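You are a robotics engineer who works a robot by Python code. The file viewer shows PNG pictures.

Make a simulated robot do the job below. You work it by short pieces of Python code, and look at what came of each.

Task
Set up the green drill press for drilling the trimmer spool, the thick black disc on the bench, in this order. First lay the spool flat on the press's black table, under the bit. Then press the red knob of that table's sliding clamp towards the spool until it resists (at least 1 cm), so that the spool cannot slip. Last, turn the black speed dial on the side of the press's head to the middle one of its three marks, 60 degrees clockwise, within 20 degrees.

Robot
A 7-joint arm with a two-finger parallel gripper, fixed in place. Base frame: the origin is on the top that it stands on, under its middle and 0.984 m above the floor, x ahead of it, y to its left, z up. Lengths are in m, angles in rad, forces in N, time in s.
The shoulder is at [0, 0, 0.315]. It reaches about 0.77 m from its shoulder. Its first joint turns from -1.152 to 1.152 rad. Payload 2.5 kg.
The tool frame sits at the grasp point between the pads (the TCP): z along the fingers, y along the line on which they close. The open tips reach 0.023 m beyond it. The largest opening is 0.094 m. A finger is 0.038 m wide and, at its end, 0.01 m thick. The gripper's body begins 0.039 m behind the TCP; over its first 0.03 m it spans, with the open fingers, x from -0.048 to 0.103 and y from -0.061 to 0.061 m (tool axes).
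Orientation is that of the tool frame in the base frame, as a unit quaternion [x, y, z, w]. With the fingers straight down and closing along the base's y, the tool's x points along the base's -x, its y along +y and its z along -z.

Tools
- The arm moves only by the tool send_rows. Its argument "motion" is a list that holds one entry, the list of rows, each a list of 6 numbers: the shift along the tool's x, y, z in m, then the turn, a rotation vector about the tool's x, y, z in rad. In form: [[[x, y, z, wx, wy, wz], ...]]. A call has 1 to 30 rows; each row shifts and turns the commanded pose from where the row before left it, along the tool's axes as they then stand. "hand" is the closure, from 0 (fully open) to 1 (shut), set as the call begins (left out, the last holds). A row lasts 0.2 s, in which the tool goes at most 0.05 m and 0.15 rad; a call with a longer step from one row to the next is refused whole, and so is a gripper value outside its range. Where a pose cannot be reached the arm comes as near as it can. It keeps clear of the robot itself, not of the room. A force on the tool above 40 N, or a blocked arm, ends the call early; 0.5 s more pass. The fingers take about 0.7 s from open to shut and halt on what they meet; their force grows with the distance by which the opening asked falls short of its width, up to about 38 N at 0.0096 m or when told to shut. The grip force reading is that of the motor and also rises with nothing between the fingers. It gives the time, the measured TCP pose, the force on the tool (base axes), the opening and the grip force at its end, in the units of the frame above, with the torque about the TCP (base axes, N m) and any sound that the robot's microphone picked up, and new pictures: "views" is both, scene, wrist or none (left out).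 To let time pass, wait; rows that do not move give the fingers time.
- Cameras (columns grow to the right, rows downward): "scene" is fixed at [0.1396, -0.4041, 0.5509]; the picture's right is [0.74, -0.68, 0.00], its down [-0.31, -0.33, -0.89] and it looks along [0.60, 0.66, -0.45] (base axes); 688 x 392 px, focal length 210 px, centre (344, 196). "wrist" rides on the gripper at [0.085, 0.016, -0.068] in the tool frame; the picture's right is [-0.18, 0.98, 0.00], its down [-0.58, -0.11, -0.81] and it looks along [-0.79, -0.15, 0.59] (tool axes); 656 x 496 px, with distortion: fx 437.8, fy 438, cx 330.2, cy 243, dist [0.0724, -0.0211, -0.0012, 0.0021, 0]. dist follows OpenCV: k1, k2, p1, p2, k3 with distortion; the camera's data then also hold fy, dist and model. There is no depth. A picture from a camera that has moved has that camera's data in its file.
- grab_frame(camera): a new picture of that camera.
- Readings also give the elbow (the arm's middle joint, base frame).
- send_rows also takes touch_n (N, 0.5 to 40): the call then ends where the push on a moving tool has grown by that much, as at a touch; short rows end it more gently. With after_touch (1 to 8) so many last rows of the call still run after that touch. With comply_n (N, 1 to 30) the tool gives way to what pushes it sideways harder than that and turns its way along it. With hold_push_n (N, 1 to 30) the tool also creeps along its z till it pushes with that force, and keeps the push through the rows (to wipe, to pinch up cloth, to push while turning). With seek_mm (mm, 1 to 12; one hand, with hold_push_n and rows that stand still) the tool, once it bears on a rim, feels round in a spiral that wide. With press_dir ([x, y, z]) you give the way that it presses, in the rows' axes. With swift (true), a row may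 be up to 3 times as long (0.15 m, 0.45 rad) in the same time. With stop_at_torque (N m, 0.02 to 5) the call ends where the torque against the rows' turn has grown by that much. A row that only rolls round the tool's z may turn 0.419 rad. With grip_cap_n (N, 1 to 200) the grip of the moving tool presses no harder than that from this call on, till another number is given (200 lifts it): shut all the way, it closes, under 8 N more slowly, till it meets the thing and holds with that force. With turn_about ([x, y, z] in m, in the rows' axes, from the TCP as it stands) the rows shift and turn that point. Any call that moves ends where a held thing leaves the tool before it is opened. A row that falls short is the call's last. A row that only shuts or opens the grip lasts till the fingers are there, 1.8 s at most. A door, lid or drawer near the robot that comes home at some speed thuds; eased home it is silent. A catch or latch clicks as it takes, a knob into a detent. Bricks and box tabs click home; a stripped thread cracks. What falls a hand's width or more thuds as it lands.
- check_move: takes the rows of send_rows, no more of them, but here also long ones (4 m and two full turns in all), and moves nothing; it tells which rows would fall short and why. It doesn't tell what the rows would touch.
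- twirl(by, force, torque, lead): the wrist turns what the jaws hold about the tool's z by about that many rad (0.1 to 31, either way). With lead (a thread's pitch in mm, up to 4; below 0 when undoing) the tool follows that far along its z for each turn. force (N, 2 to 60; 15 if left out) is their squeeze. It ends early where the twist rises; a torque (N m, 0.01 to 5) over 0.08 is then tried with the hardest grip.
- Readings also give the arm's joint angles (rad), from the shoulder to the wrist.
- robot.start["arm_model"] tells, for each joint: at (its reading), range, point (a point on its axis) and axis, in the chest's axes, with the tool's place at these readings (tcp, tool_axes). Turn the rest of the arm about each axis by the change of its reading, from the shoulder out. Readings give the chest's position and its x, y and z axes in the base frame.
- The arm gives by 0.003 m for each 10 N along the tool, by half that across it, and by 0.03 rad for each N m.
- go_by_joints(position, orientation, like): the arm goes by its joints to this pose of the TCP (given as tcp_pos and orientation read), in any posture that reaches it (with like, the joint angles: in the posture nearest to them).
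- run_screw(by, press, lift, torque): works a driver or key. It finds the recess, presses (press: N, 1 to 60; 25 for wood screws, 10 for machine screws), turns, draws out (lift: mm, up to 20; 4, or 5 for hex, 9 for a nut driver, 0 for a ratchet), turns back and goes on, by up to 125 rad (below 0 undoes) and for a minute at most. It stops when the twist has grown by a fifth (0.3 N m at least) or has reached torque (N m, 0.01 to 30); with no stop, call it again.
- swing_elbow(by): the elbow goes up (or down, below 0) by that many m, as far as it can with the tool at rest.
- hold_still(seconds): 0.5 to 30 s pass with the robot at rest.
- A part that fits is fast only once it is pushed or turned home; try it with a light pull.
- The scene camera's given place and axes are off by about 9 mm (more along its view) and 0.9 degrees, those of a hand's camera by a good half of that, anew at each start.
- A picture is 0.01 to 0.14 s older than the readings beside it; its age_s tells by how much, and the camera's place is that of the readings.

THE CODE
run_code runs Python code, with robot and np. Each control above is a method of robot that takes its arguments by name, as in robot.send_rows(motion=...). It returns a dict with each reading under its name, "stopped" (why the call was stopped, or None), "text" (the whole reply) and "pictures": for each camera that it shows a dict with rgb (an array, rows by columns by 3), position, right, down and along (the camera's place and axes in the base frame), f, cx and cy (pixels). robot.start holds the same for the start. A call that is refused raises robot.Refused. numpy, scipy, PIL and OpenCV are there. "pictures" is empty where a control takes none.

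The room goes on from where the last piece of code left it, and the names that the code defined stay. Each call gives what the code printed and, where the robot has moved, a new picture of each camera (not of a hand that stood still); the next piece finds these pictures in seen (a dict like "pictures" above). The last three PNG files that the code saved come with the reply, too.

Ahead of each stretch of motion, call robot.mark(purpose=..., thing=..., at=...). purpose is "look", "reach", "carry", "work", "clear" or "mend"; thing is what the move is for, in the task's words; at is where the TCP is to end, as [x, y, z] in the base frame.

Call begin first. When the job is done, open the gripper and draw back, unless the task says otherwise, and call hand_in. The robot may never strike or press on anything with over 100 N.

Request:
begin()

```text
The code runs in /workdir/runs/start0.
time: 0.0
tcp_pos: [0.211, -0.266, 0.497]
orientation: [0.0, 1.0, 0.0, 0.0]
force: [-0.7, -0.3, 0.0]
torque: [-0.02, -0.03, -0.02]
grip_width: 0.094
gripper_force: 0.1
joint angles: [0.859, 0.054, -0.044, 1.429, 0.002, 1.66, -0.902]
elbow: [0.0265, -0.0339, 0.6131]
chest position: [0.0001, -0.0006, 0.3148]
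chest axes: [[1.0, 0.0, 0.0], [0.0, 1.0, 0.0], [0.0, 0.0, 1.0]]
at 0 s; pictures: scene, wrist
```

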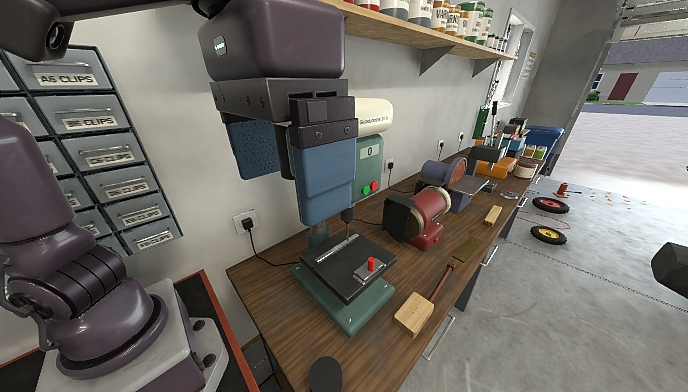

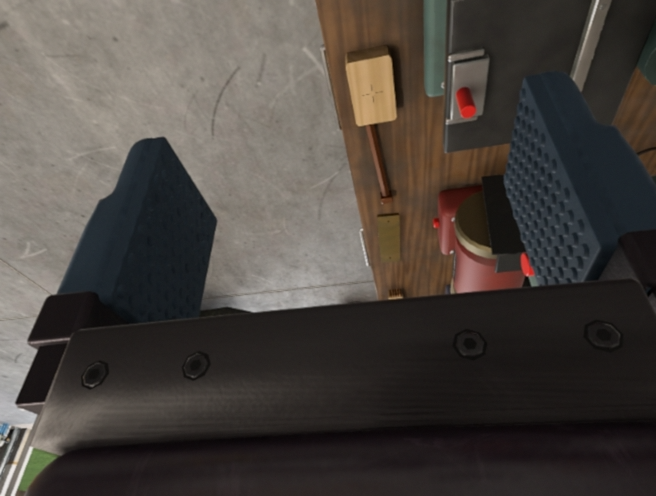

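```python
from PIL import Image
import cv2
s=robot.start
print(s.keys())
for k,v in s.items():
    if k not in('pictures',): print(k,v)
for c,p in s['pictures'].items():
    print(c,{k:v for k,v in p.items() if k!='rgb'})
def save(p,name,box=None,z=3):
    im=Image.fromarray(p['rgb'] if isinstance(p,dict) else p)
    if box: im=im.crop(box)
    im=im.resize((int(im.width*z),int(im.height*z)),Image.BICUBIC); im.save(name)
save(s['pictures']['scene'],'a.png',(240,80,480,392),4)
save(s['pictures']['wrist'],'b.png',(300,0,656,300),3)
```

```text
dict_keys(['stopped', 'text', 'time', 'tcp_pos', 'orientation', 'force', 'torque', 'grip_width', 'gripper_force', 'joint angles', 'elbow', 'chest position', 'chest axes', 'pictures', 'arm_model'])
stopped None
text time: 0.0
tcp_pos: [0.211, -0.266, 0.497]
orientation: [0.0, 1.0, 0.0, 0.0]
force: [-0.7, -0.3, 0.0]
torque: [-0.02, -0.03, -0.02]
grip_width: 0.094
gripper_force: 0.1
joint angles: [0.859, 0.054, -0.044, 1.429, 0.002, 1.66, -0.902]
elbow: [0.0265, -0.0339, 0.6131]
chest position: [0.0001, -0.0006, 0.3148]
chest axes: [[1.0, 0.0, 0.0], [0.0, 1.0, 0.0], [0.0, 0.0, 1.0]]
time 0.0
tcp_pos [0.211, -0.266, 0.497]
orientation [0.0, 1.0, 0.0, 0.0]
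force [-0.7, -0.3, 0.0]
torque [-0.02, -0.03, -0.02]
grip_width 0.094
gripper_force 0.1
joint angles [0.859, 0.054, -0.044, 1.429, 0.002, 1.66, -0.902]
elbow [0.0265, -0.0339, 0.6131]
chest position [0.0001, -0.0006, 0.3148]
chest axes [[1.0, 0.0, 0.0], [0.0, 1.0, 0.0], [0.0, 0.0, 1.0]]
arm_model {'at': [0.8594, 0.05323, -0.04294, 1.42873, 0.00227, 1.65963, -0.90216], 'range': [[-1.11701, 1.11701], [-1.46608, 2.05949], [-2.56563, 2.56563], [0.03491, 2.56563], [-2.86234, 2.86234], [-2.00713, 2.00713], [-3.00197, 3.00197]], 'point': [[0.0, 0.0, -0.115], [0.0, 0.0, 0.0], [0.0031, -0.0036, 0.0899], [0.0274, -0.0336, 0.2981], [0.0852, -0.1066, 0.3339], [0.2111, -0.2661, 0.352], [0.2111, -0.2661, 0.288]], 'axis': [[0.0, 0.0, -1.0], [0.7575, 0.6529, 0.0], [0.0348, -0.0404, 0.9986], [0.7848, 0.6197, -0.0023], [0.6175, -0.7816, 0.0887], [0.7847, 0.6199, 0.0], [0.0, 0.0, -1.0]], 'slides': [False, False, False, False, False, False, False], 'tcp': [0.2111, -0.2661, 0.181], 'tool_axes': [[-1.0, 0.0, 0.0], [0.0, 1.0, 0.0], [0.0, 0.0, -1.0]]}
scene {'position': array([ 0.1396, -0.4041,  0.5509]), 'right': array([ 0.737 , -0.6759,  0.    ]), 'down': array([-0.3054, -0.333 , -0.8921]), 'along': array([ 0.6029,  0.6575, -0.4519]), 'f': 210.2, 'cx': 344.0, 'cy': 196.0, 'age_s': 0.045}
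wrist {'position': array([ 0.1253, -0.2519,  0.5648]), 'right': array([0.1832, 0.9831, 0.0012]), 'down': array([ 0.5808, -0.1092,  0.8067]), 'along': array([ 0.7932, -0.1472, -0.5909]), 'f': 437.8, 'cx': 330.2, 'cy': 243.0, 'fy': 438.0, 'dist': array([ 0.0724, -0.0211, -0.0012,  0.0021,  0.    ]), 'model': 'radial', 'age_s': 0.022}
at 0 s; pictures: a.png, b.png
```

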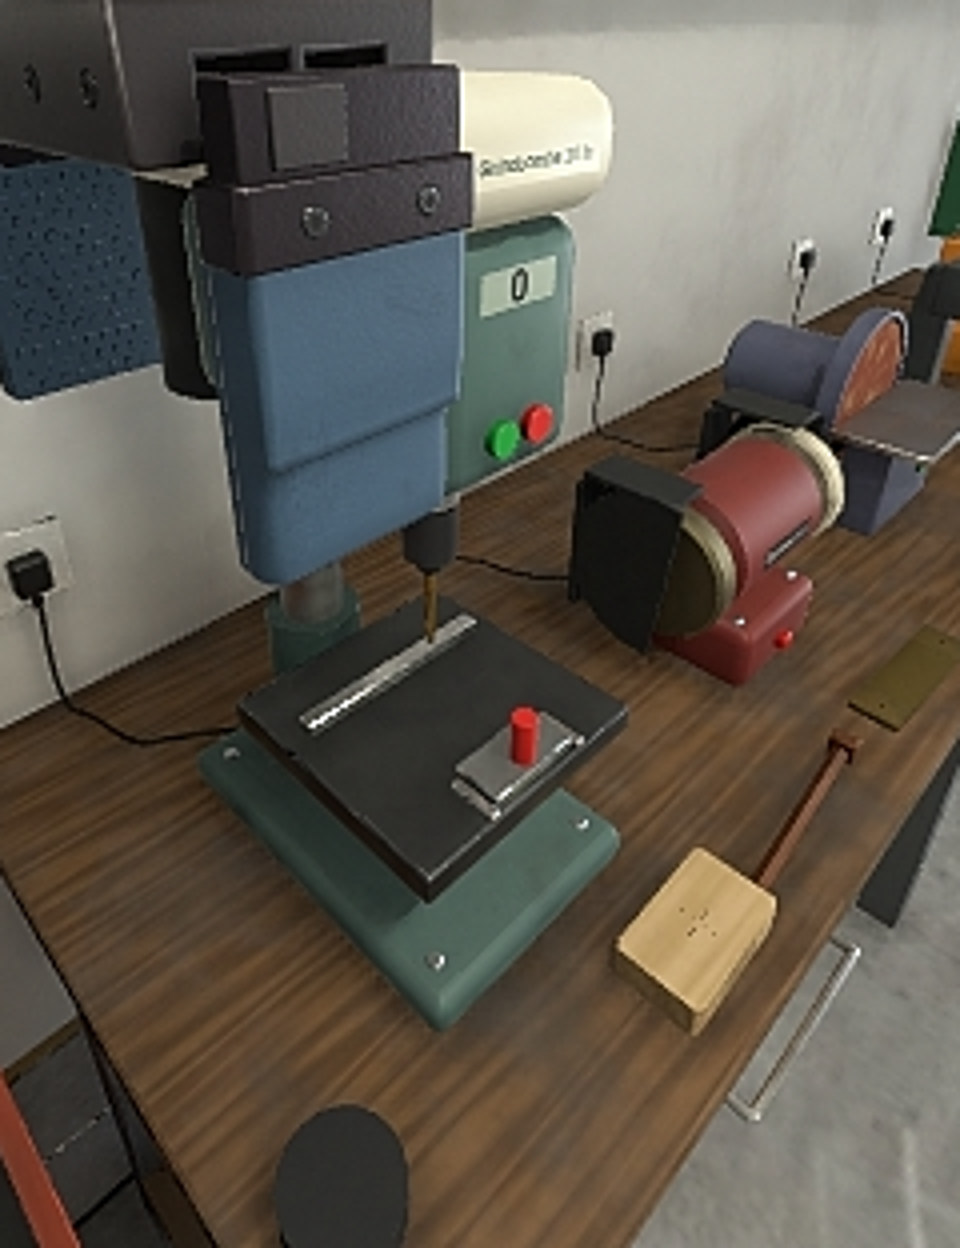

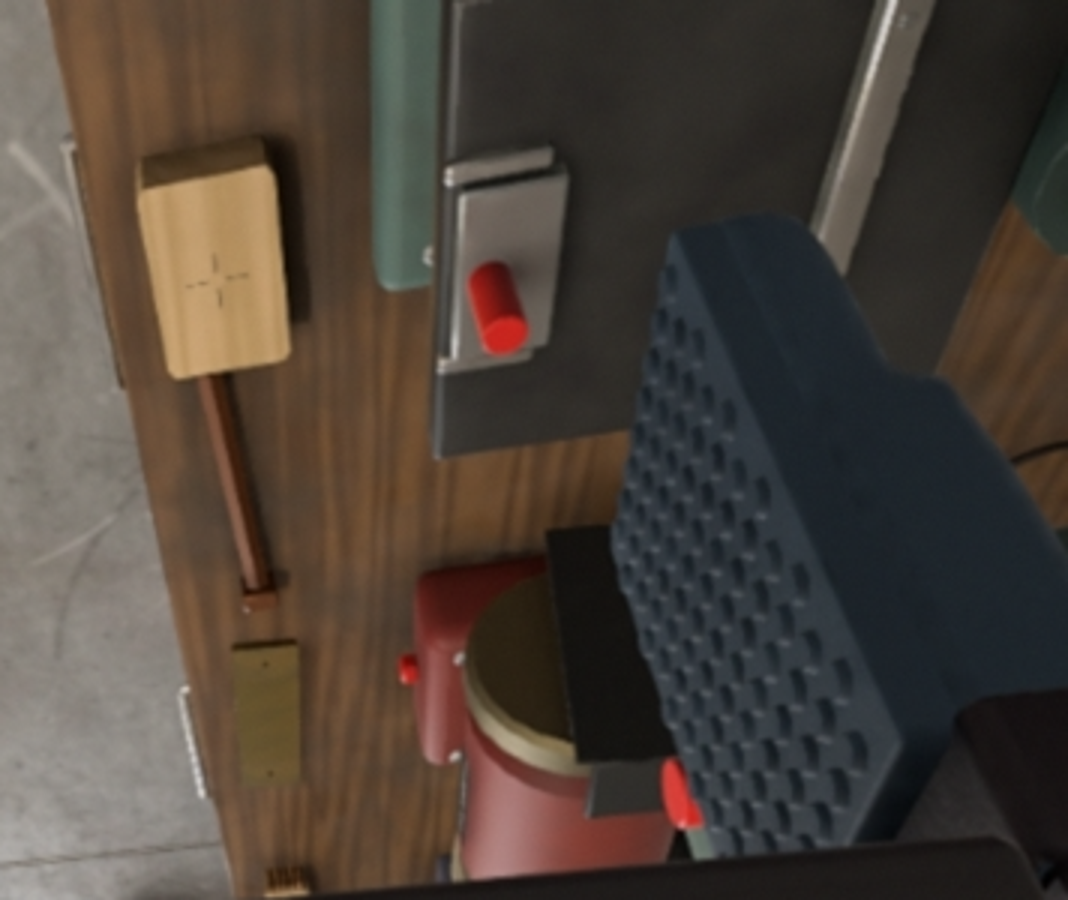

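```python
from scipy.spatial.transform import Rotation as Rot
np.set_printoptions(precision=4,suppress=True)
def ray(p,u,v):
    if 'dist' in p:
        K=np.array([[p['f'],0,p['cx']],[0,p['fy'],p['cy']],[0,0,1.]])
        x,y=cv2.undistortPoints(np.array([[[u,v]]],float),K,np.array(p['dist'],float))[0,0]
    else: x,y=(u-p['cx'])/p['f'],(v-p['cy'])/p['f']
    d=x*np.array(p['right'])+y*np.array(p['down'])+np.array(p['along'])
    return np.array(p['position']),d/np.linalg.norm(d)
def proj(p,X):
    X=np.atleast_2d(X)-p['position']
    c=np.stack([X@p['right'],X@p['down'],X@p['along']],1)
    if 'dist' in p:
        K=np.array([[p['f'],0,p['cx']],[0,p['fy'],p['cy']],[0,0,1.]])
        return cv2.projectPoints(c,np.zeros(3),np.zeros(3),K,np.array(p['dist'],float))[0][:,0]
    return np.stack([p['cx']+p['f']*c[:,0]/c[:,2],p['cy']+p['f']*c[:,1]/c[:,2]],1)
def tri(*obs):
    A=np.zeros((3,3));b=np.zeros(3);R=[]
    for p,u,v in obs:
        o,d=ray(p,u,v);M=np.eye(3)-np.outer(d,d);A+=M;b+=M@o;R.append((M,o))
    X=np.linalg.solve(A,b)
    return X,[float(np.round(np.linalg.norm(M@(X-o)),4)) for M,o in R]
def onz(p,u,v,z):
    o,d=ray(p,u,v);return o+d*(z-o[2])/d[2]
S0=s['pictures']['scene'];W0=s['pictures']['wrist']
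for n,a,b in [('knob',(371,259),(468.3,111)),('corner',(396.75,257),(445.7,152.7)),('cross',(414.5,310.3),(372.3,93.3)),('grinder btn',(240+785/4,80+638/4),(300+408/3,670/3)),('redbtn',(240+538/4,80+423/4),(300+678/3,793/3)),('plate',(240+898/4,80+730/4),(300+232/3,648/3)),('screw',(240+582/4,80+823/4),(300+430/3,257/3))]:
    print(n,tri((S0,*a),(W0,*b)))
```

```text
knob (array([ 0.4456, -0.1632,  0.1802]), [0.0049, 0.0049])
corner (array([ 0.5426, -0.1766,  0.1349]), [0.0044, 0.0044])
cross (array([ 0.5205, -0.263 ,  0.0191]), [0.0059, 0.0059])
grinder btn (array([ 0.8114, -0.1741,  0.0453]), [0.0083, 0.0083])
redbtn (array([ 0.4567, -0.15  ,  0.3672]), [0.0044, 0.0044])
plate (array([ 0.8104, -0.2833,  0.0105]), [0.008, 0.008])
screw (array([ 0.522 , -0.1648,  0.0263]), [0.0055, 0.0055])
at 0 s; pictures: none, as the robot has not moved
```

```python
def sc(x,y): return (240+x/4,80+y/4)
for n,a,z in [('BL',(240,708),.135),('FL',(430,878),.135),('FR',(627,708),.135),('BR',(440,593),.135),('fenceL',(308,728),.138),('fenceR',(474,622),.138),('jawBL',(455,768),.145),('jawBR',(543,712),.145),('jawFL',(497,803),.145),('jawFR',(578,735),.145),('knobbase',(524,758),.145),
  ('spool top',(350,1106),.03),('spool l',(276,1190),.03),('spool r',(409,1185),.03),('bench BL',(0,860),0),('bench l',(215,1248),0),('bench F',(640,1248),0),('bench F',(955,740),0)]:
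    print(n,onz(S0,*sc(*a),z))
for z in (.18,.2,.22,.24): print(z,onz(S0,*sc(431,642),z))
save(S0,'a.png',(285,330,375,392),10)
save(S0,'b.png',(285,195,405,315),9)
```

```text
BL [0.3502 0.0069 0.135 ]
FL [ 0.3565 -0.179   0.135 ]
FR [ 0.5487 -0.1752  0.135 ]
BR [0.5472 0.0106 0.135 ]
fenceL [ 0.3722 -0.0432  0.138 ]
fenceR [ 0.537  -0.0387  0.138 ]
jawBL [ 0.4156 -0.139   0.145 ]
jawBR [ 0.4939 -0.1446  0.145 ]
jawFL [ 0.4151 -0.175   0.145 ]
jawFR [ 0.4945 -0.1736  0.145 ]
knobbase [ 0.4535 -0.1627  0.145 ]
spool top [ 0.283  -0.1943  0.03  ]
spool l [ 0.2319 -0.1985  0.03  ]
spool r [ 0.2829 -0.2425  0.03  ]
bench BL [0.1992 0.1234 0.    ]
bench l [ 0.2005 -0.1859  0.    ]
bench F [ 0.3604 -0.3325  0.    ]
bench F [ 0.8609 -0.3191  0.    ]
0.18 [ 0.4588 -0.0713  0.18  ]
0.2 [ 0.4416 -0.0892  0.2   ]
0.22 [ 0.4243 -0.1072  0.22  ]
0.24 [ 0.4071 -0.1251  0.24  ]
at 0 s; pictures: a.png, b.png
```

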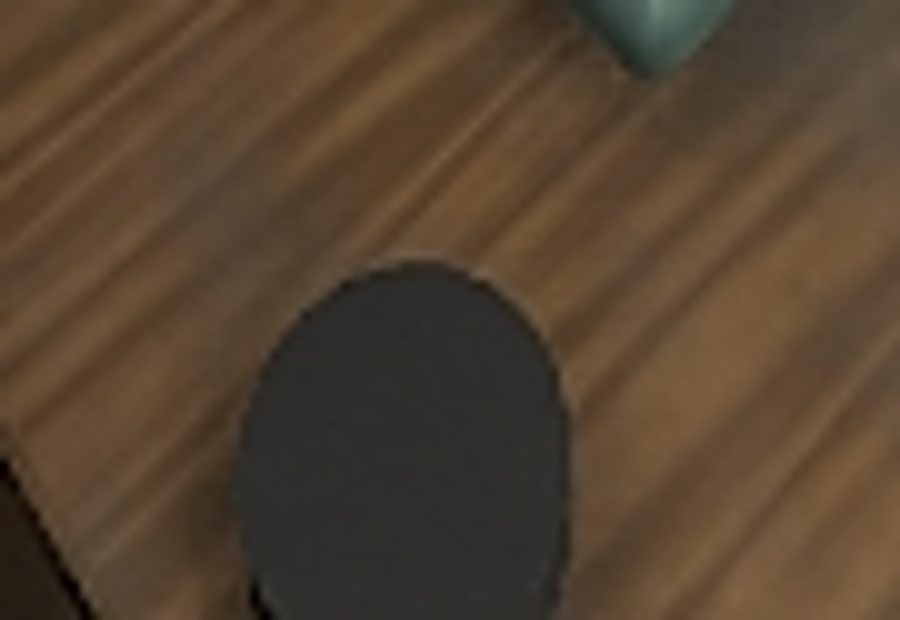

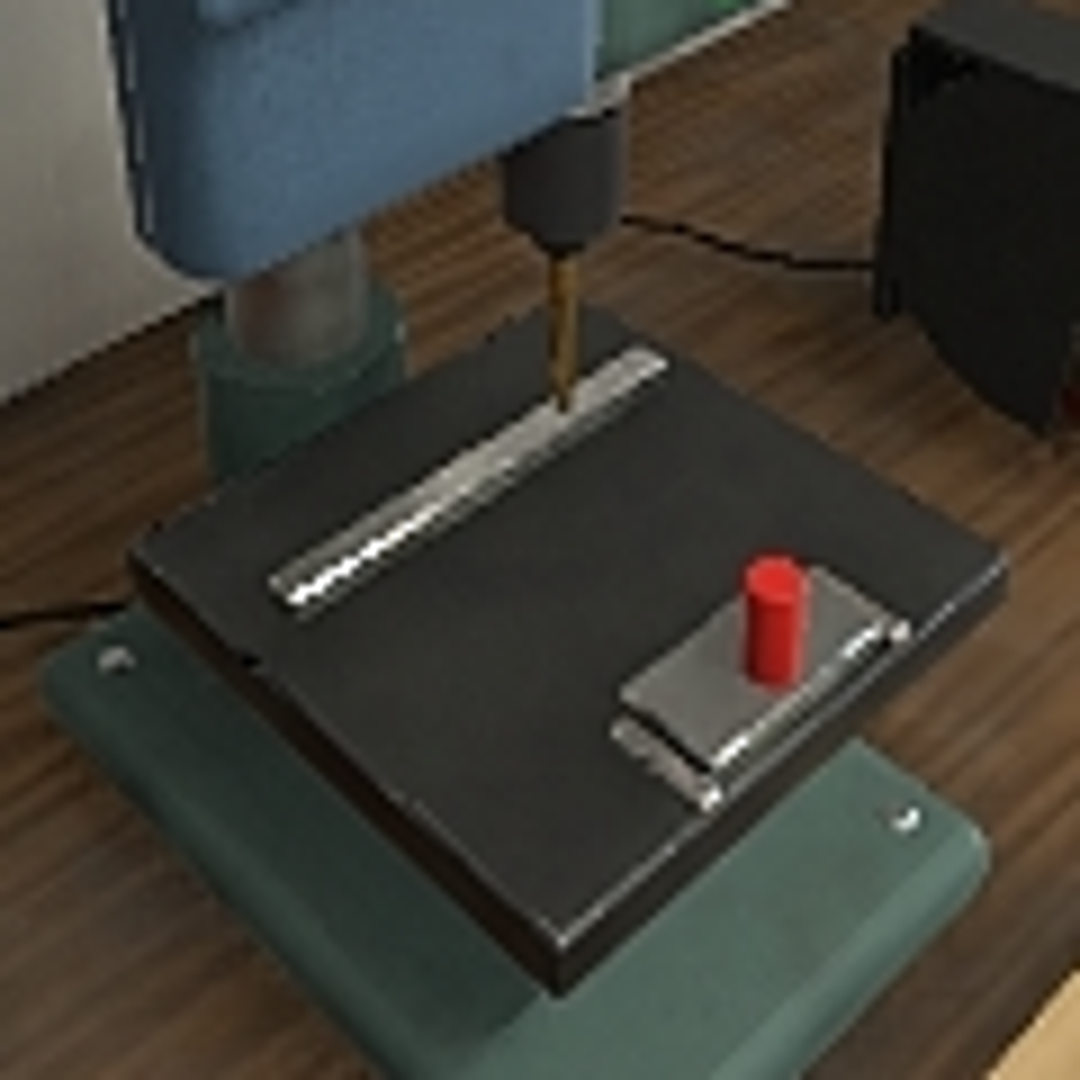

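```python
save(S0,'a.png',(0,0,380,240),3.5)
save(W0,'b.png',None,2)
```

```text
at 0 s; pictures: a.png, b.png
```

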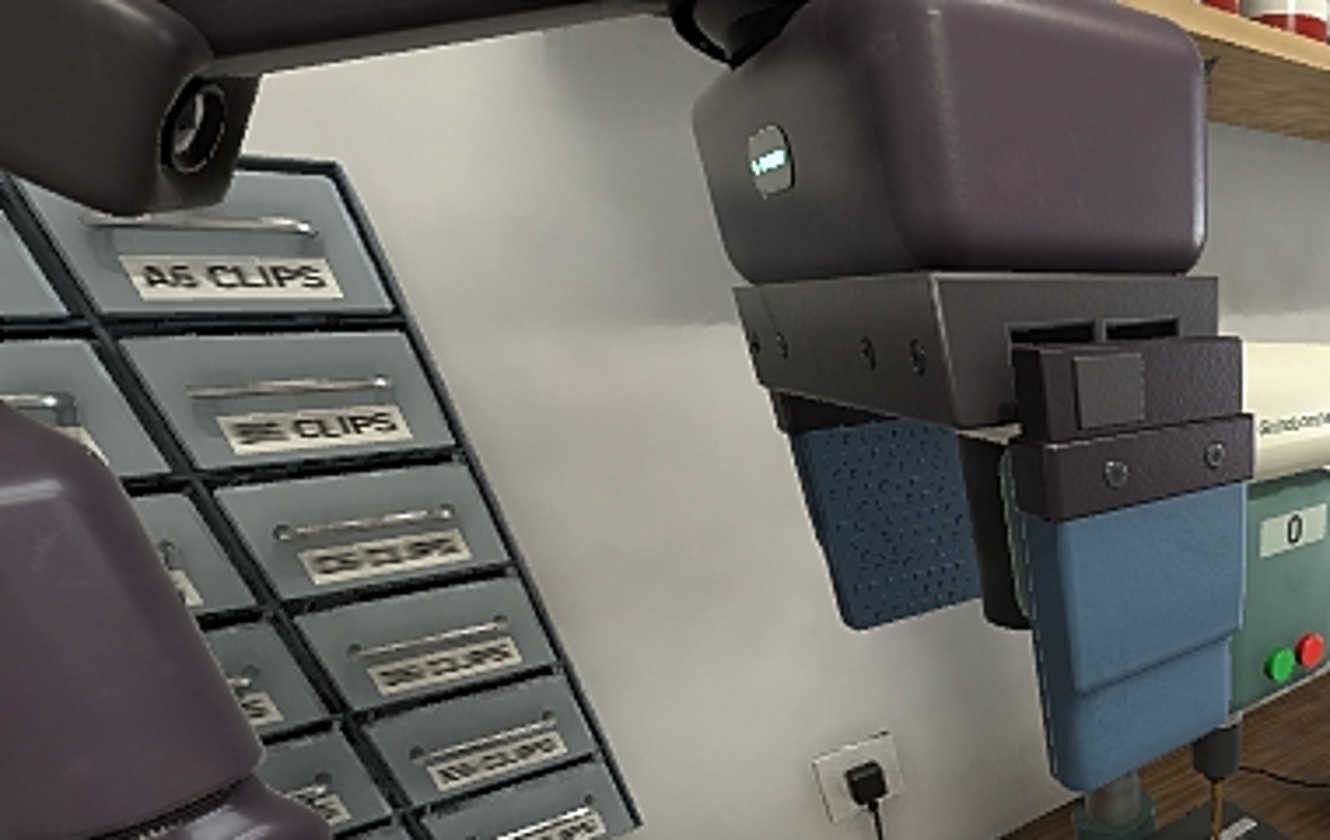

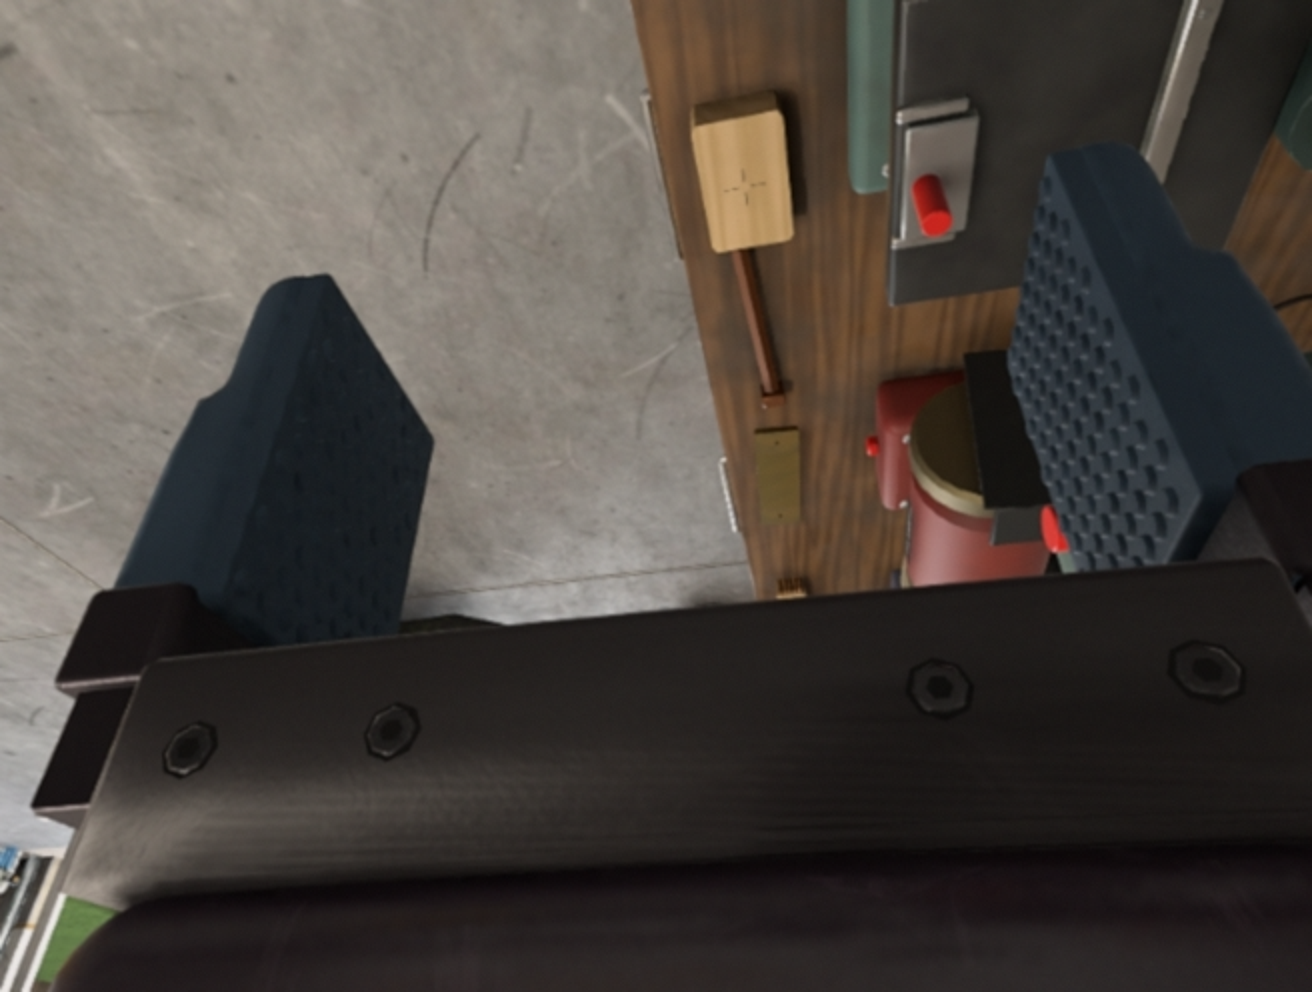

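```python
T0=np.array(s['tcp_pos']);R0=Rot.from_quat(s['orientation']).as_matrix()
def tl(X): return R0.T@(X-T0)
for n,a,b in [('rail near',(955,428),(150,660)),('rail far',(760,383),(1275,560)),('screw1',(917,355),(190,748)),('screw2',(868,352),(392,730)),('screw3',(782,347),(940,687)),('screw4',(755,345),(1207,671)),('tip far',(848,628),(1052,155))]:
    X,e=tri((S0,a[0]/3.5,a[1]/3.5),(W0,b[0]/2,b[1]/2));print(n,tl(X),e)
def ony(p,u,v,y):
    o,d=ray(p,u,v);return o+d*(y-o[1])/d[1]
def onx(p,u,v,x):
    o,d=ray(p,u,v);return o+d*(x-o[0])/d[0]
for n,a in [('rail nb',(955,428)),('rail nt',(930,273)),('rail rt',(1216,277)),('body r',(1205,250)),('body rt',(1195,40)),('body lt',(915,10))]:
    print(n,tl(ony(S0,a[0]/3.5,a[1]/3.5,-0.266-0.05)))
for n,a in [('f l',(1065,520)),('f r',(1245,483)),('f tl',(1075,790)),('f tr',(1228,720)),('step',(1082,692)),('blk',(1040,350)),('blk r',(1240,337))]:
    print(n,tl(ony(S0,a[0]/3.5,a[1]/3.5,-0.266-0.061)))
AM=s['arm_model'];CH=np.array(s['chest position'])
def fk(q,all=False):
    R=np.eye(3);t=np.zeros(3);pts=[]
    for i in range(7):
        a=np.array(AM['axis'][i]);a=a/np.linalg.norm(a);p=np.array(AM['point'][i])
        pts.append(R@p+t+CH)
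        Ri=Rot.from_rotvec(a*(q[i]-AM['at'][i])).as_matrix()
        t=t+R@(p-Ri@p);R=R@Ri
    P=R@np.array(AM['tcp'])+t+CH;RT=R@np.array(AM['tool_axes']).T
    return (P,RT,np.array(pts)) if all else (P,RT)
from scipy.optimize import least_squares
RG=np.array(AM['range'])
def ik(P,R,q0,w=0.003):
    q0=np.clip(q0,RG[:,0]+1e-3,RG[:,1]-1e-3)
    def f(q):
        p,r=fk(q);return np.r_[(p-P)*3,Rot.from_matrix(r@R.T).as_rotvec(),w*(q-q0)]
    r=least_squares(f,q0,bounds=(RG[:,0],RG[:,1]))
    return r.x,np.linalg.norm(r.fun[:6])
def ori(tilt,yaw=0,roll=0):
    # fingers tilted from straight down toward heading yaw (deg); roll about the tool z
    return (Rot.from_euler('z',yaw,degrees=True)*Rot.from_euler('y',-tilt,degrees=True)*Rot.from_matrix(R0)*Rot.from_euler('z',roll,degrees=True)).as_matrix()
q0=np.array(s['joint angles'])
print(ori(45))
for P,o in [((.258,-.22,.03),(0,0,0)),((.258,-.22,.03),(30,0,0)),((.258,-.22,.03),(45,0,0)),((.44,-.08,.165),(30,0,0)),((.44,-.08,.165),(45,0,0)),((.39,-.06,.4),(90,0,0)),((.39,-.06,.4),(90,0,60))]:
    print(P,o,*ik(np.array(P),ori(*o),q0))
```

```text
rail near [ 0.0268 -0.0389 -0.0383] [0.0021, 0.0021]
rail far [ 0.0296  0.0432 -0.0395] [0.0019, 0.0019]
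screw1 [ 0.0275 -0.0323 -0.0466] [0.0024, 0.0024]
screw2 [ 0.0281 -0.0162 -0.0466] [0.0023, 0.0023]
screw3 [ 0.0294  0.0218 -0.0466] [0.002, 0.002]
screw4 [ 0.0301  0.0368 -0.0467] [0.0018, 0.0018]
tip far [0.0231 0.0444 0.0154] [0.0007, 0.0007]
rail nb [ 0.0309 -0.05   -0.0417]
rail nt [ 0.0312 -0.05   -0.0578]
rail rt [-0.0117 -0.05   -0.0586]
body r [-0.0096 -0.05   -0.0618]
body rt [-0.0079 -0.05   -0.0844]
body lt [ 0.0288 -0.05   -0.0803]
f l [ 0.0237 -0.061  -0.0314]
f r [-0.0075 -0.061  -0.0316]
f tl [ 0.0259 -0.061   0.0072]
f tr [-0.0048 -0.061   0.0074]
step [ 0.0233 -0.061  -0.0077]
blk [ 0.025  -0.061  -0.0503]
blk r [-0.0058 -0.061  -0.0511]
[[-0.7071  0.      0.7071]
 [ 0.      1.      0.    ]
 [-0.7071  0.     -0.7071]]
(0.258, -0.22, 0.03) (0, 0, 0) [ 0.6819  0.8681 -0.0253  2.0543  0.0887  0.2201 -0.7849] 3.111345722932518e-05
(0.258, -0.22, 0.03) (30, 0, 0) [ 1.117   0.9244  0.2119  2.2402 -0.749  -0.4016 -0.2653] 6.354975173403488e-05
(0.258, -0.22, 0.03) (45, 0, 0) [ 0.5059  1.1154 -0.4711  2.2572  2.2698  1.2133 -2.9502] 6.852848269272224e-05
(0.44, -0.08, 0.165) (30, 0, 0) [ 0.3929  0.5702  0.2037  2.0295  0.3324  0.044  -0.5778] 3.509693318280452e-05
(0.44, -0.08, 0.165) (45, 0, 0) [ 0.6878  0.6431  0.506   2.1644  0.0712 -0.3538 -0.4637] 4.5484312746002015e-05
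(0.39, -0.06, 0.4) (90, 0, 0) [ 0.6216 -0.0388  0.3512  2.4959  2.799   0.9214 -2.9154] 0.00011374116087780089
(0.39, -0.06, 0.4) (90, 0, 60) [ 0.5947 -0.0384  0.3247  2.4959  2.7995  0.9211 -1.8696] 9.475233419568734e-05
at 0 s; pictures: none, as the robot has not moved
```

```python
for a in [(203,270),(258,392),(197,275),(248,392),(225,350),(213,318),(0,365)]:
    print(a,onz(S0,*a,0.0))
for n,a in [('lens',(190,125)),('h1',(225,200)),('h2',(125,216)),('h3',(0,175)),('h4',(262,72)),('boom',(660,15))]:
    print(n,[tl(ony(S0,a[0]/3.5,a[1]/3.5,-0.266+y)) for y in (0,.016,.03)])
save(S0,'a.png',(0,200,300,392),4)
```

```text
(203, 270) [0.1403 0.3106 0.    ]
(258, 392) [ 0.1467 -0.1365  0.    ]
(197, 275) [0.1205 0.2993 0.    ]
(248, 392) [ 0.1317 -0.1227  0.    ]
(225, 350) [ 0.1206 -0.0073  0.    ]
(213, 318) [0.1205 0.099  0.    ]
(0, 365) [-0.2603  0.3008  0.    ]
lens [array([ 0.0849,  0.    , -0.071 ]), array([ 0.0865,  0.016 , -0.073 ]), array([ 0.0878,  0.03  , -0.0747])]
h1 [array([ 0.0851,  0.    , -0.0646]), array([ 0.0867,  0.016 , -0.0658]), array([ 0.0881,  0.03  , -0.0669])]
h2 [array([ 0.0924,  0.    , -0.0627]), array([ 0.0948,  0.016 , -0.0637]), array([ 0.0969,  0.03  , -0.0646])]
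h3 [array([ 0.0985,  0.    , -0.0655]), array([ 0.1016,  0.016 , -0.0669]), array([ 0.1044,  0.03  , -0.068 ])]
h4 [array([ 0.078 ,  0.    , -0.0763]), array([ 0.0787,  0.016 , -0.0789]), array([ 0.0794,  0.03  , -0.0812])]
boom [array([ 0.0396,  0.    , -0.0881]), array([ 0.0359,  0.016 , -0.0921]), array([ 0.0327,  0.03  , -0.0955])]
at 0 s; pictures: a.png
```

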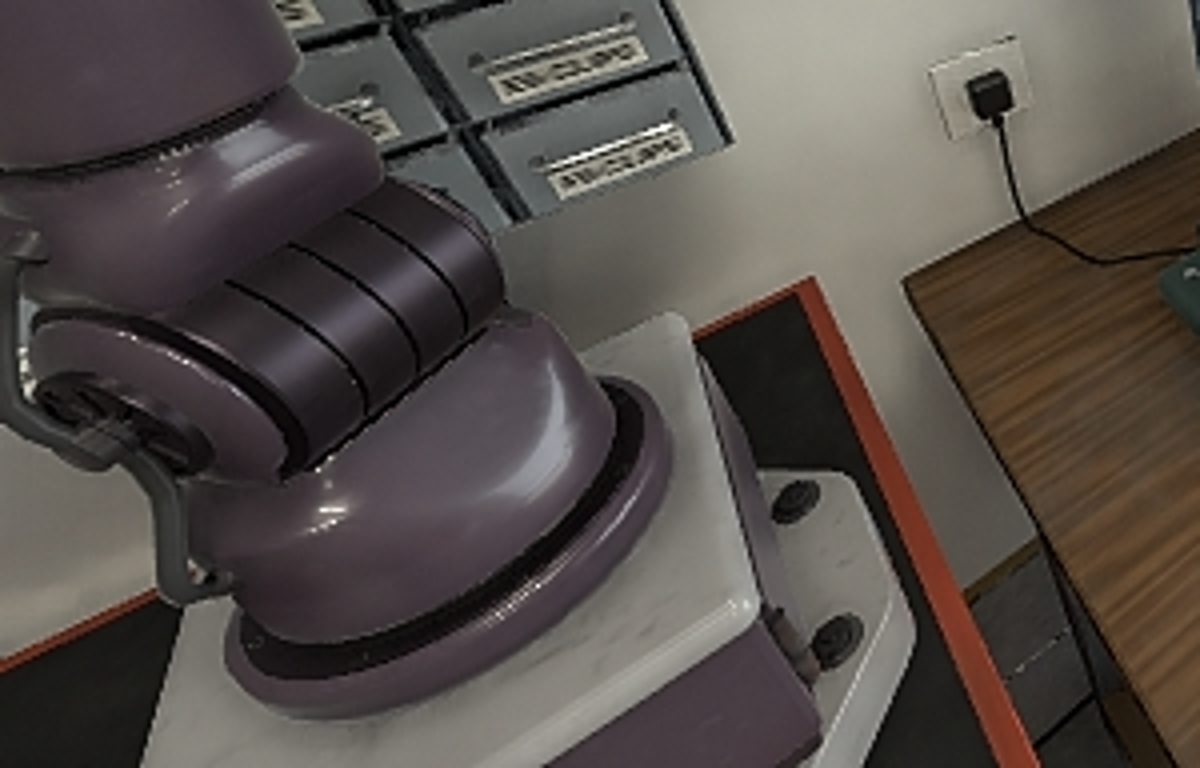

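```python
from scipy.spatial.transform import Slerp
from scipy.ndimage import gaussian_filter1d
last=s
def pose(r=None):
    r=r or last
    return np.array(r['tcp_pos'],float),Rot.from_quat(r['orientation']).as_matrix()
def plan(wps,v=0.03,w=0.1,start=None,smooth=0.6,ease=True):
    P,R=start or pose()
    Ps=[P]+[np.array(p,float) for p,_ in wps];Rs=[R]
    for _,r in wps: Rs.append(Rs[-1] if r is None else r)
    T=[0]
    for i in range(1,len(Ps)):
        T.append(T[-1]+max(np.linalg.norm(Ps[i]-Ps[i-1])/v,Rot.from_matrix(Rs[i]@Rs[i-1].T).magnitude()/w,1e-3))
    T=np.array(T);L=T[-1];ts=np.linspace(0,L,1001)
    PP=np.stack([np.interp(ts,T,np.array(Ps)[:,k]) for k in range(3)],1)
    if len(wps)>1 and smooth>0:
        E=np.r_[2*PP[0]-PP[:0:-1],PP,2*PP[-1]-PP[-2::-1]]
        PP=gaussian_filter1d(E,smooth/L*1000,axis=0)[1000:2001]
    sl=Slerp(T,Rot.from_matrix(np.array(Rs)))
    n=int(np.ceil(L))+(1 if ease else 0)
    wt=np.ones(n)
    if ease and n>2: wt[0]=wt[-1]=0.5
    u=np.minimum(np.cumsum(wt)/wt.sum()*L,L)
    poses=[(np.array([np.interp(t,ts,PP[:,k]) for k in range(3)]),sl(t).as_matrix()) for t in u]
    rows=[];p0,r0=P,R
    for p,r in poses:
        rows.append([float(x) for x in np.r_[r0.T@(p-p0),Rot.from_matrix(r0.T@r).as_rotvec()]]);p0,r0=p,r
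    return rows,poses
def send(rows,**k):
    global last
    last=robot.send_rows(motion=[rows],**k);print(last['text']);return last
def simq(poses,q=None,every=1):
    q=np.array(last['joint angles']) if q is None else q
    for i,(p,r) in enumerate(poses):
        q,e=ik(p,r,q)
        if i%every==0 or i==len(poses)-1: print(np.round(p,3),np.round(q,2),round(e,4))
    return q
rows,ps=plan([((.225,-.235,.27),ori(30,-3))],v=.035)
q=simq(ps,every=2)
print(robot.check_move(motion=[rows])['text'])
rows2,ps2=plan([((.225,-.235,.27),ori(30,-3)),((.235,-.205,.09),ori(42,-30)),((.252,-.216,.035),None)],v=.035)
q=simq(ps2,every=2)
print(robot.check_move(motion=[rows2])['text'])
```

```text
[ 0.212 -0.264  0.481] [ 0.86  0.03 -0.05  1.51  0.03  1.58 -0.9 ] 0.0
[ 0.216 -0.255  0.416] [ 0.87 -0.05 -0.06  1.81  0.15  1.26 -0.96] 0.0
[ 0.22  -0.246  0.351] [ 0.88 -0.06 -0.09  2.07  0.33  0.95 -1.11] 0.0
[ 0.224 -0.237  0.286] [ 0.9   0.01 -0.12  2.28  0.67  0.67 -1.46] 0.0
[ 0.225 -0.235  0.27 ] [ 0.91  0.04 -0.11  2.33  0.8   0.62 -1.61] 0.0
every row is in reach
[ 0.212 -0.264  0.48 ] [ 0.86  0.02 -0.05  1.51  0.03  1.58 -0.9 ] 0.0
[ 0.216 -0.255  0.414] [ 0.88 -0.05 -0.07  1.82  0.16  1.25 -0.96] 0.0
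[ 0.22  -0.246  0.347] [ 0.88 -0.06 -0.09  2.08  0.34  0.93 -1.12] 0.0
[ 0.224 -0.236  0.281] [ 0.9   0.02 -0.12  2.3   0.71  0.65 -1.51] 0.0
[ 0.228 -0.226  0.214] [ 0.94  0.17 -0.05  2.47  1.43  0.41 -2.12] 0.0
[ 0.232 -0.215  0.148] [ 0.69  0.44 -0.24  2.57  2.41  0.61 -2.88] 0.002
[ 0.239 -0.208  0.083] [ 0.58  0.8  -0.23  2.54  2.81  0.95 -2.99] 0.0
[ 0.252 -0.216  0.035] [ 0.55  1.   -0.22  2.4   2.86  1.02 -2.98] 0.0
would fall short: row 12 (row 12: joint 4 at its end (1 is at the shoulder); short by 0.022 m and 0.07 rad; another posture of the arm reaches the last pose)
at 0 s; pictures: scene, wrist
```

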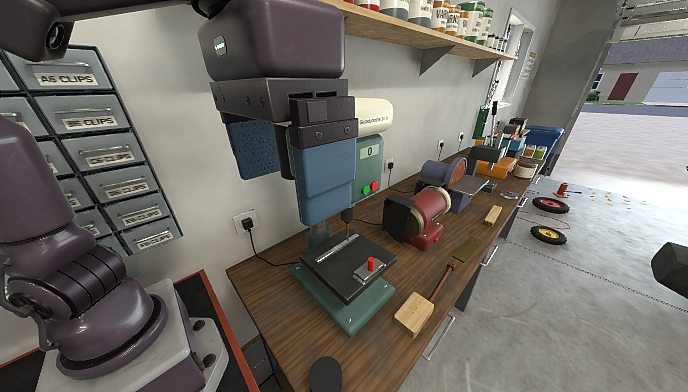

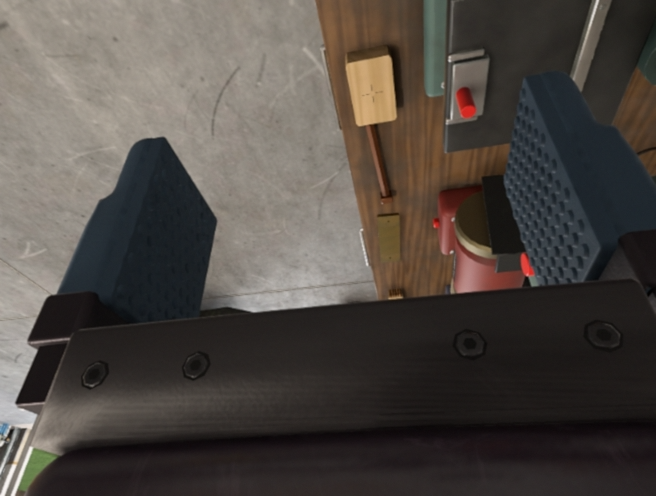

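```python
rows,ps=plan([((.228,-.225,.26),ori(12,-40)),((.233,-.199,.10),ori(28,-40.5))],v=.035)
q=simq(ps)
print(robot.check_move(motion=[rows])['text'])
rows2,ps2=plan([((.228,-.225,.26),ori(12,-40)),((.233,-.199,.10),ori(28,-40.5)),((.252,-.215,.035),ori(42,-40.5)),((.26,-.2,.12),ori(42,-37.5)),((.31,-.15,.21),ori(42,-26)),((.37,-.07,.19),ori(42,-10)),((.44,-.08,.18),ori(42,-10))],v=.045,w=.14)
q=simq(ps2)
print(len(rows2),robot.check_move(motion=[rows2])['text'])
```

```text
[ 0.212 -0.263  0.481] [ 0.85  0.03 -0.04  1.5   0.01  1.59 -0.85] 0.0
[ 0.214 -0.258  0.449] [ 0.85 -0.   -0.04  1.65  0.02  1.46 -0.74] 0.0
[ 0.217 -0.252  0.416] [ 0.84 -0.02 -0.03  1.78  0.03  1.32 -0.64] 0.0
[ 0.219 -0.246  0.384] [ 0.84 -0.03 -0.02  1.9   0.04  1.18 -0.54] 0.0
[ 0.221 -0.241  0.352] [ 0.83 -0.03 -0.01  2.01  0.04  1.04 -0.44] 0.0
[ 0.224 -0.235  0.319] [ 0.83 -0.01 -0.    2.11  0.04  0.89 -0.33] 0.0
[ 0.226 -0.23   0.287] [ 0.81  0.02  0.01  2.19  0.04  0.74 -0.22] 0.0
[ 0.228 -0.224  0.254] [ 0.79  0.07  0.01  2.28  0.03  0.57 -0.11] 0.0
[ 0.229 -0.218  0.22 ] [ 0.79  0.14  0.02  2.36  0.05  0.36 -0.11] 0.0
[ 0.23  -0.213  0.186] [ 0.79  0.23  0.04  2.44  0.06  0.14 -0.11] 0.0
[ 0.231 -0.207  0.151] [ 0.79  0.35  0.06  2.49  0.06 -0.1  -0.1 ] 0.0
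[ 0.232 -0.202  0.117] [ 0.78  0.5   0.07  2.52  0.07 -0.34 -0.09] 0.0
[ 0.233 -0.199  0.1  ] [ 0.77  0.59  0.07  2.52  0.07 -0.46 -0.09] 0.0
every row is in reach
[ 0.213 -0.262  0.476] [ 0.85  0.02 -0.04  1.53  0.01  1.57 -0.83] 0.0
[ 0.216 -0.255  0.434] [ 0.85 -0.01 -0.03  1.71  0.02  1.39 -0.7 ] 0.0
[ 0.219 -0.248  0.392] [ 0.84 -0.03 -0.02  1.87  0.03  1.21 -0.57] 0.0
[ 0.222 -0.241  0.35 ] [ 0.83 -0.03 -0.01  2.01  0.04  1.03 -0.43] 0.0
[ 0.225 -0.233  0.308] [ 0.82  0.    0.    2.14  0.04  0.84 -0.29] 0.0
[ 0.227 -0.226  0.265] [ 0.8   0.06  0.01  2.25  0.03  0.64 -0.14] 0.0
[ 0.229 -0.219  0.223] [ 0.79  0.13  0.02  2.36  0.05  0.38 -0.11] 0.0
[ 0.23  -0.212  0.181] [ 0.79  0.24  0.04  2.45  0.06  0.11 -0.11] 0.0
[ 0.232 -0.206  0.139] [ 0.79  0.4   0.06  2.5   0.06 -0.18 -0.1 ] 0.0
[ 0.236 -0.203  0.099] [ 0.78  0.6   0.07  2.51  0.06 -0.47 -0.09] 0.0
[ 0.244 -0.208  0.065] [ 0.78  0.81  0.07  2.48  0.04 -0.78 -0.08] 0.0
[ 0.252 -0.211  0.057] [ 0.77  0.89  0.07  2.47  0.03 -0.95 -0.08] 0.0
[ 0.257 -0.205  0.088] [ 0.76  0.75  0.09  2.52  0.04 -0.86 -0.08] 0.0
[ 0.266 -0.194  0.126] [ 0.73  0.57  0.11  2.56  0.06 -0.73 -0.09] 0.0
[ 0.283 -0.177  0.161] [ 0.72  0.41  0.17  2.57  0.09 -0.57 -0.13] 0.0067
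[ 0.302 -0.157  0.191] [ 0.67  0.28  0.21  2.56  0.13 -0.43 -0.14] 0.0
[ 0.324 -0.131  0.203] [ 0.6   0.25  0.24  2.52  0.15 -0.36 -0.17] 0.0
[ 0.35  -0.099  0.197] [ 0.53  0.31  0.27  2.47  0.17 -0.37 -0.21] 0.0
[ 0.38  -0.078  0.189] [ 0.47  0.39  0.28  2.38  0.16 -0.35 -0.24] 0.0
[ 0.419 -0.077  0.183] [ 0.38  0.48  0.22  2.24  0.23 -0.31 -0.29] 0.0
[ 0.44 -0.08  0.18] [ 0.35  0.53  0.19  2.15  0.25 -0.27 -0.31] 0.0
21 would fall short: row 15 (row 15: joint 4 at its end (1 is at the shoulder); short by 0.041 m and 0.07 rad; another posture of the arm reaches the last pose)
at 0 s; pictures: scene, wrist
```

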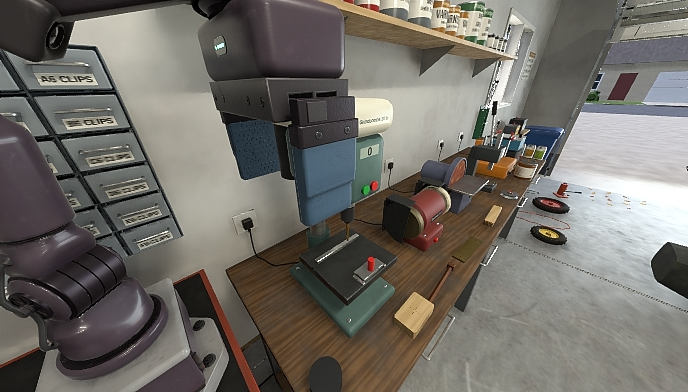

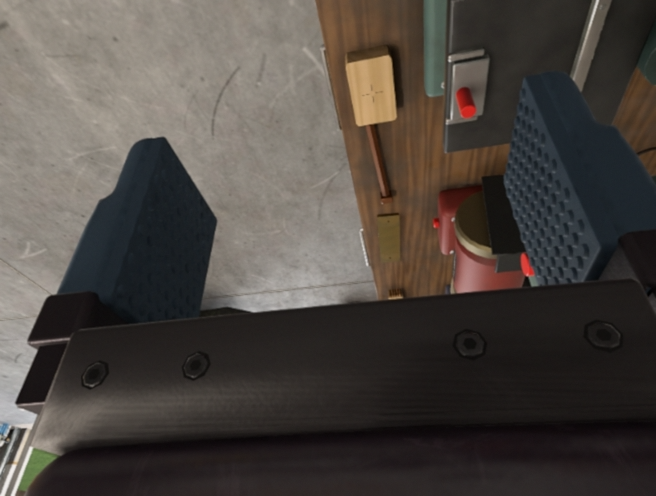

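```python
robot.mark(purpose='reach',thing='trimmer spool',at=[0.255,-0.217,0.035])
rows,ps=plan([((.228,-.225,.26),ori(12,-40))],v=.035)
r1=send(rows,hand=0,views='both')
S1,W1=r1['pictures']['scene'],r1['pictures']['wrist']
save(S1,'a.png',(180,60,440,392),4)
```

```text
time: 2.2
tcp_pos: [0.2269, -0.2243, 0.258]
orientation: [0.342, 0.934, -0.035, 0.096]
force: [-0.7, 0.4, 0.0]
torque: [0.01, -0.01, -0.03]
grip_width: 0.094
gripper_force: 0.1
joint angles: [0.773, 0.07, -0.017, 2.26, 0.033, 0.607, -0.115]
elbow: [0.0351, -0.0328, 0.6101]
joints allow a turn about the tool's z of: [3.142, -2.793]
chest position: [0.0001, -0.0006, 0.3148]
chest axes: [[1.0, 0.0, 0.0], [0.0, 1.0, 0.0], [0.0, 0.0, 1.0]]
at 2 s; pictures: scene, wrist, a.png
```

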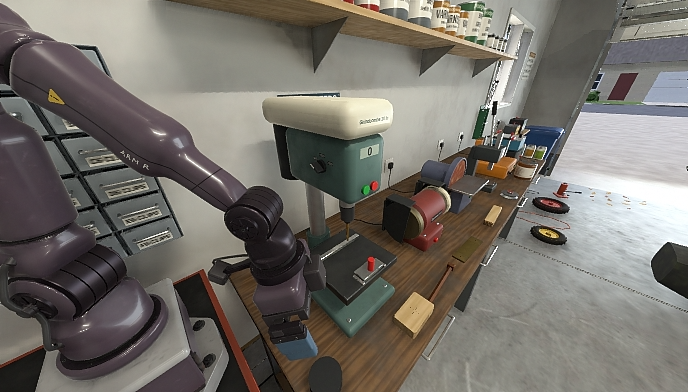

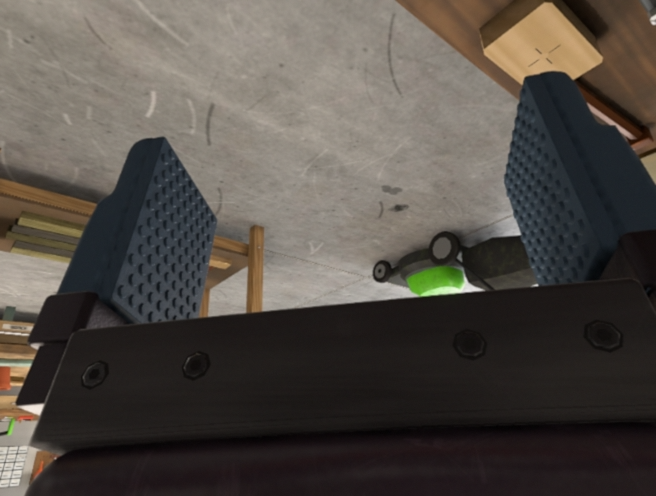

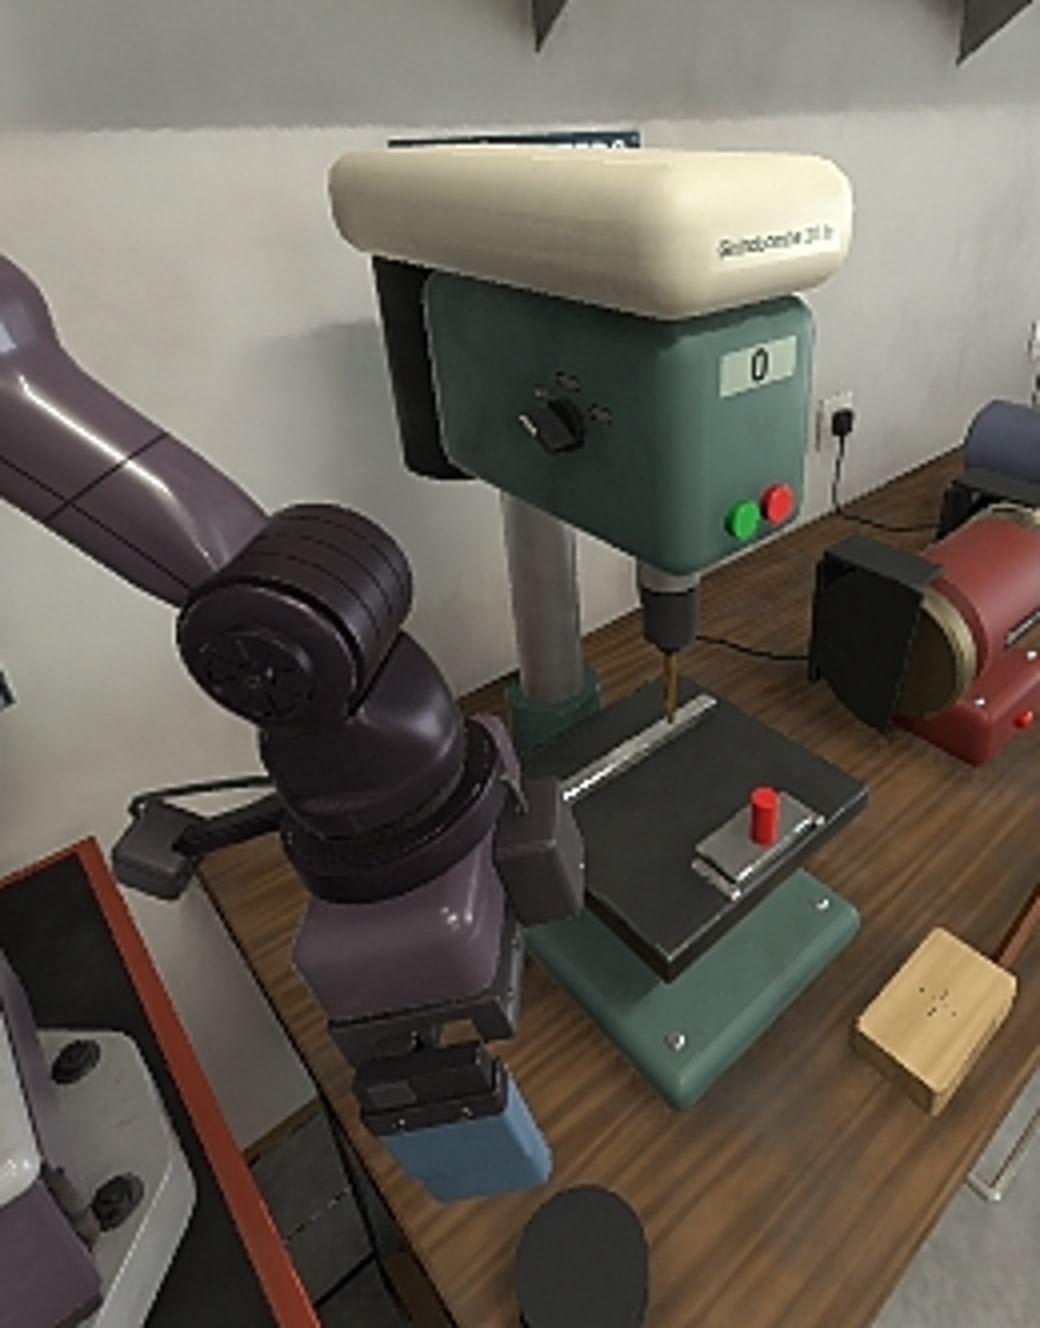

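```python
save(W1,'a.png',(456,0,656,160),6)
save(W0,'b.png',(330,30,500,240),6)
save(S1,'c.png',(385,225,485,345),10)
```

```text
at 2 s; pictures: a.png, b.png, c.png
```

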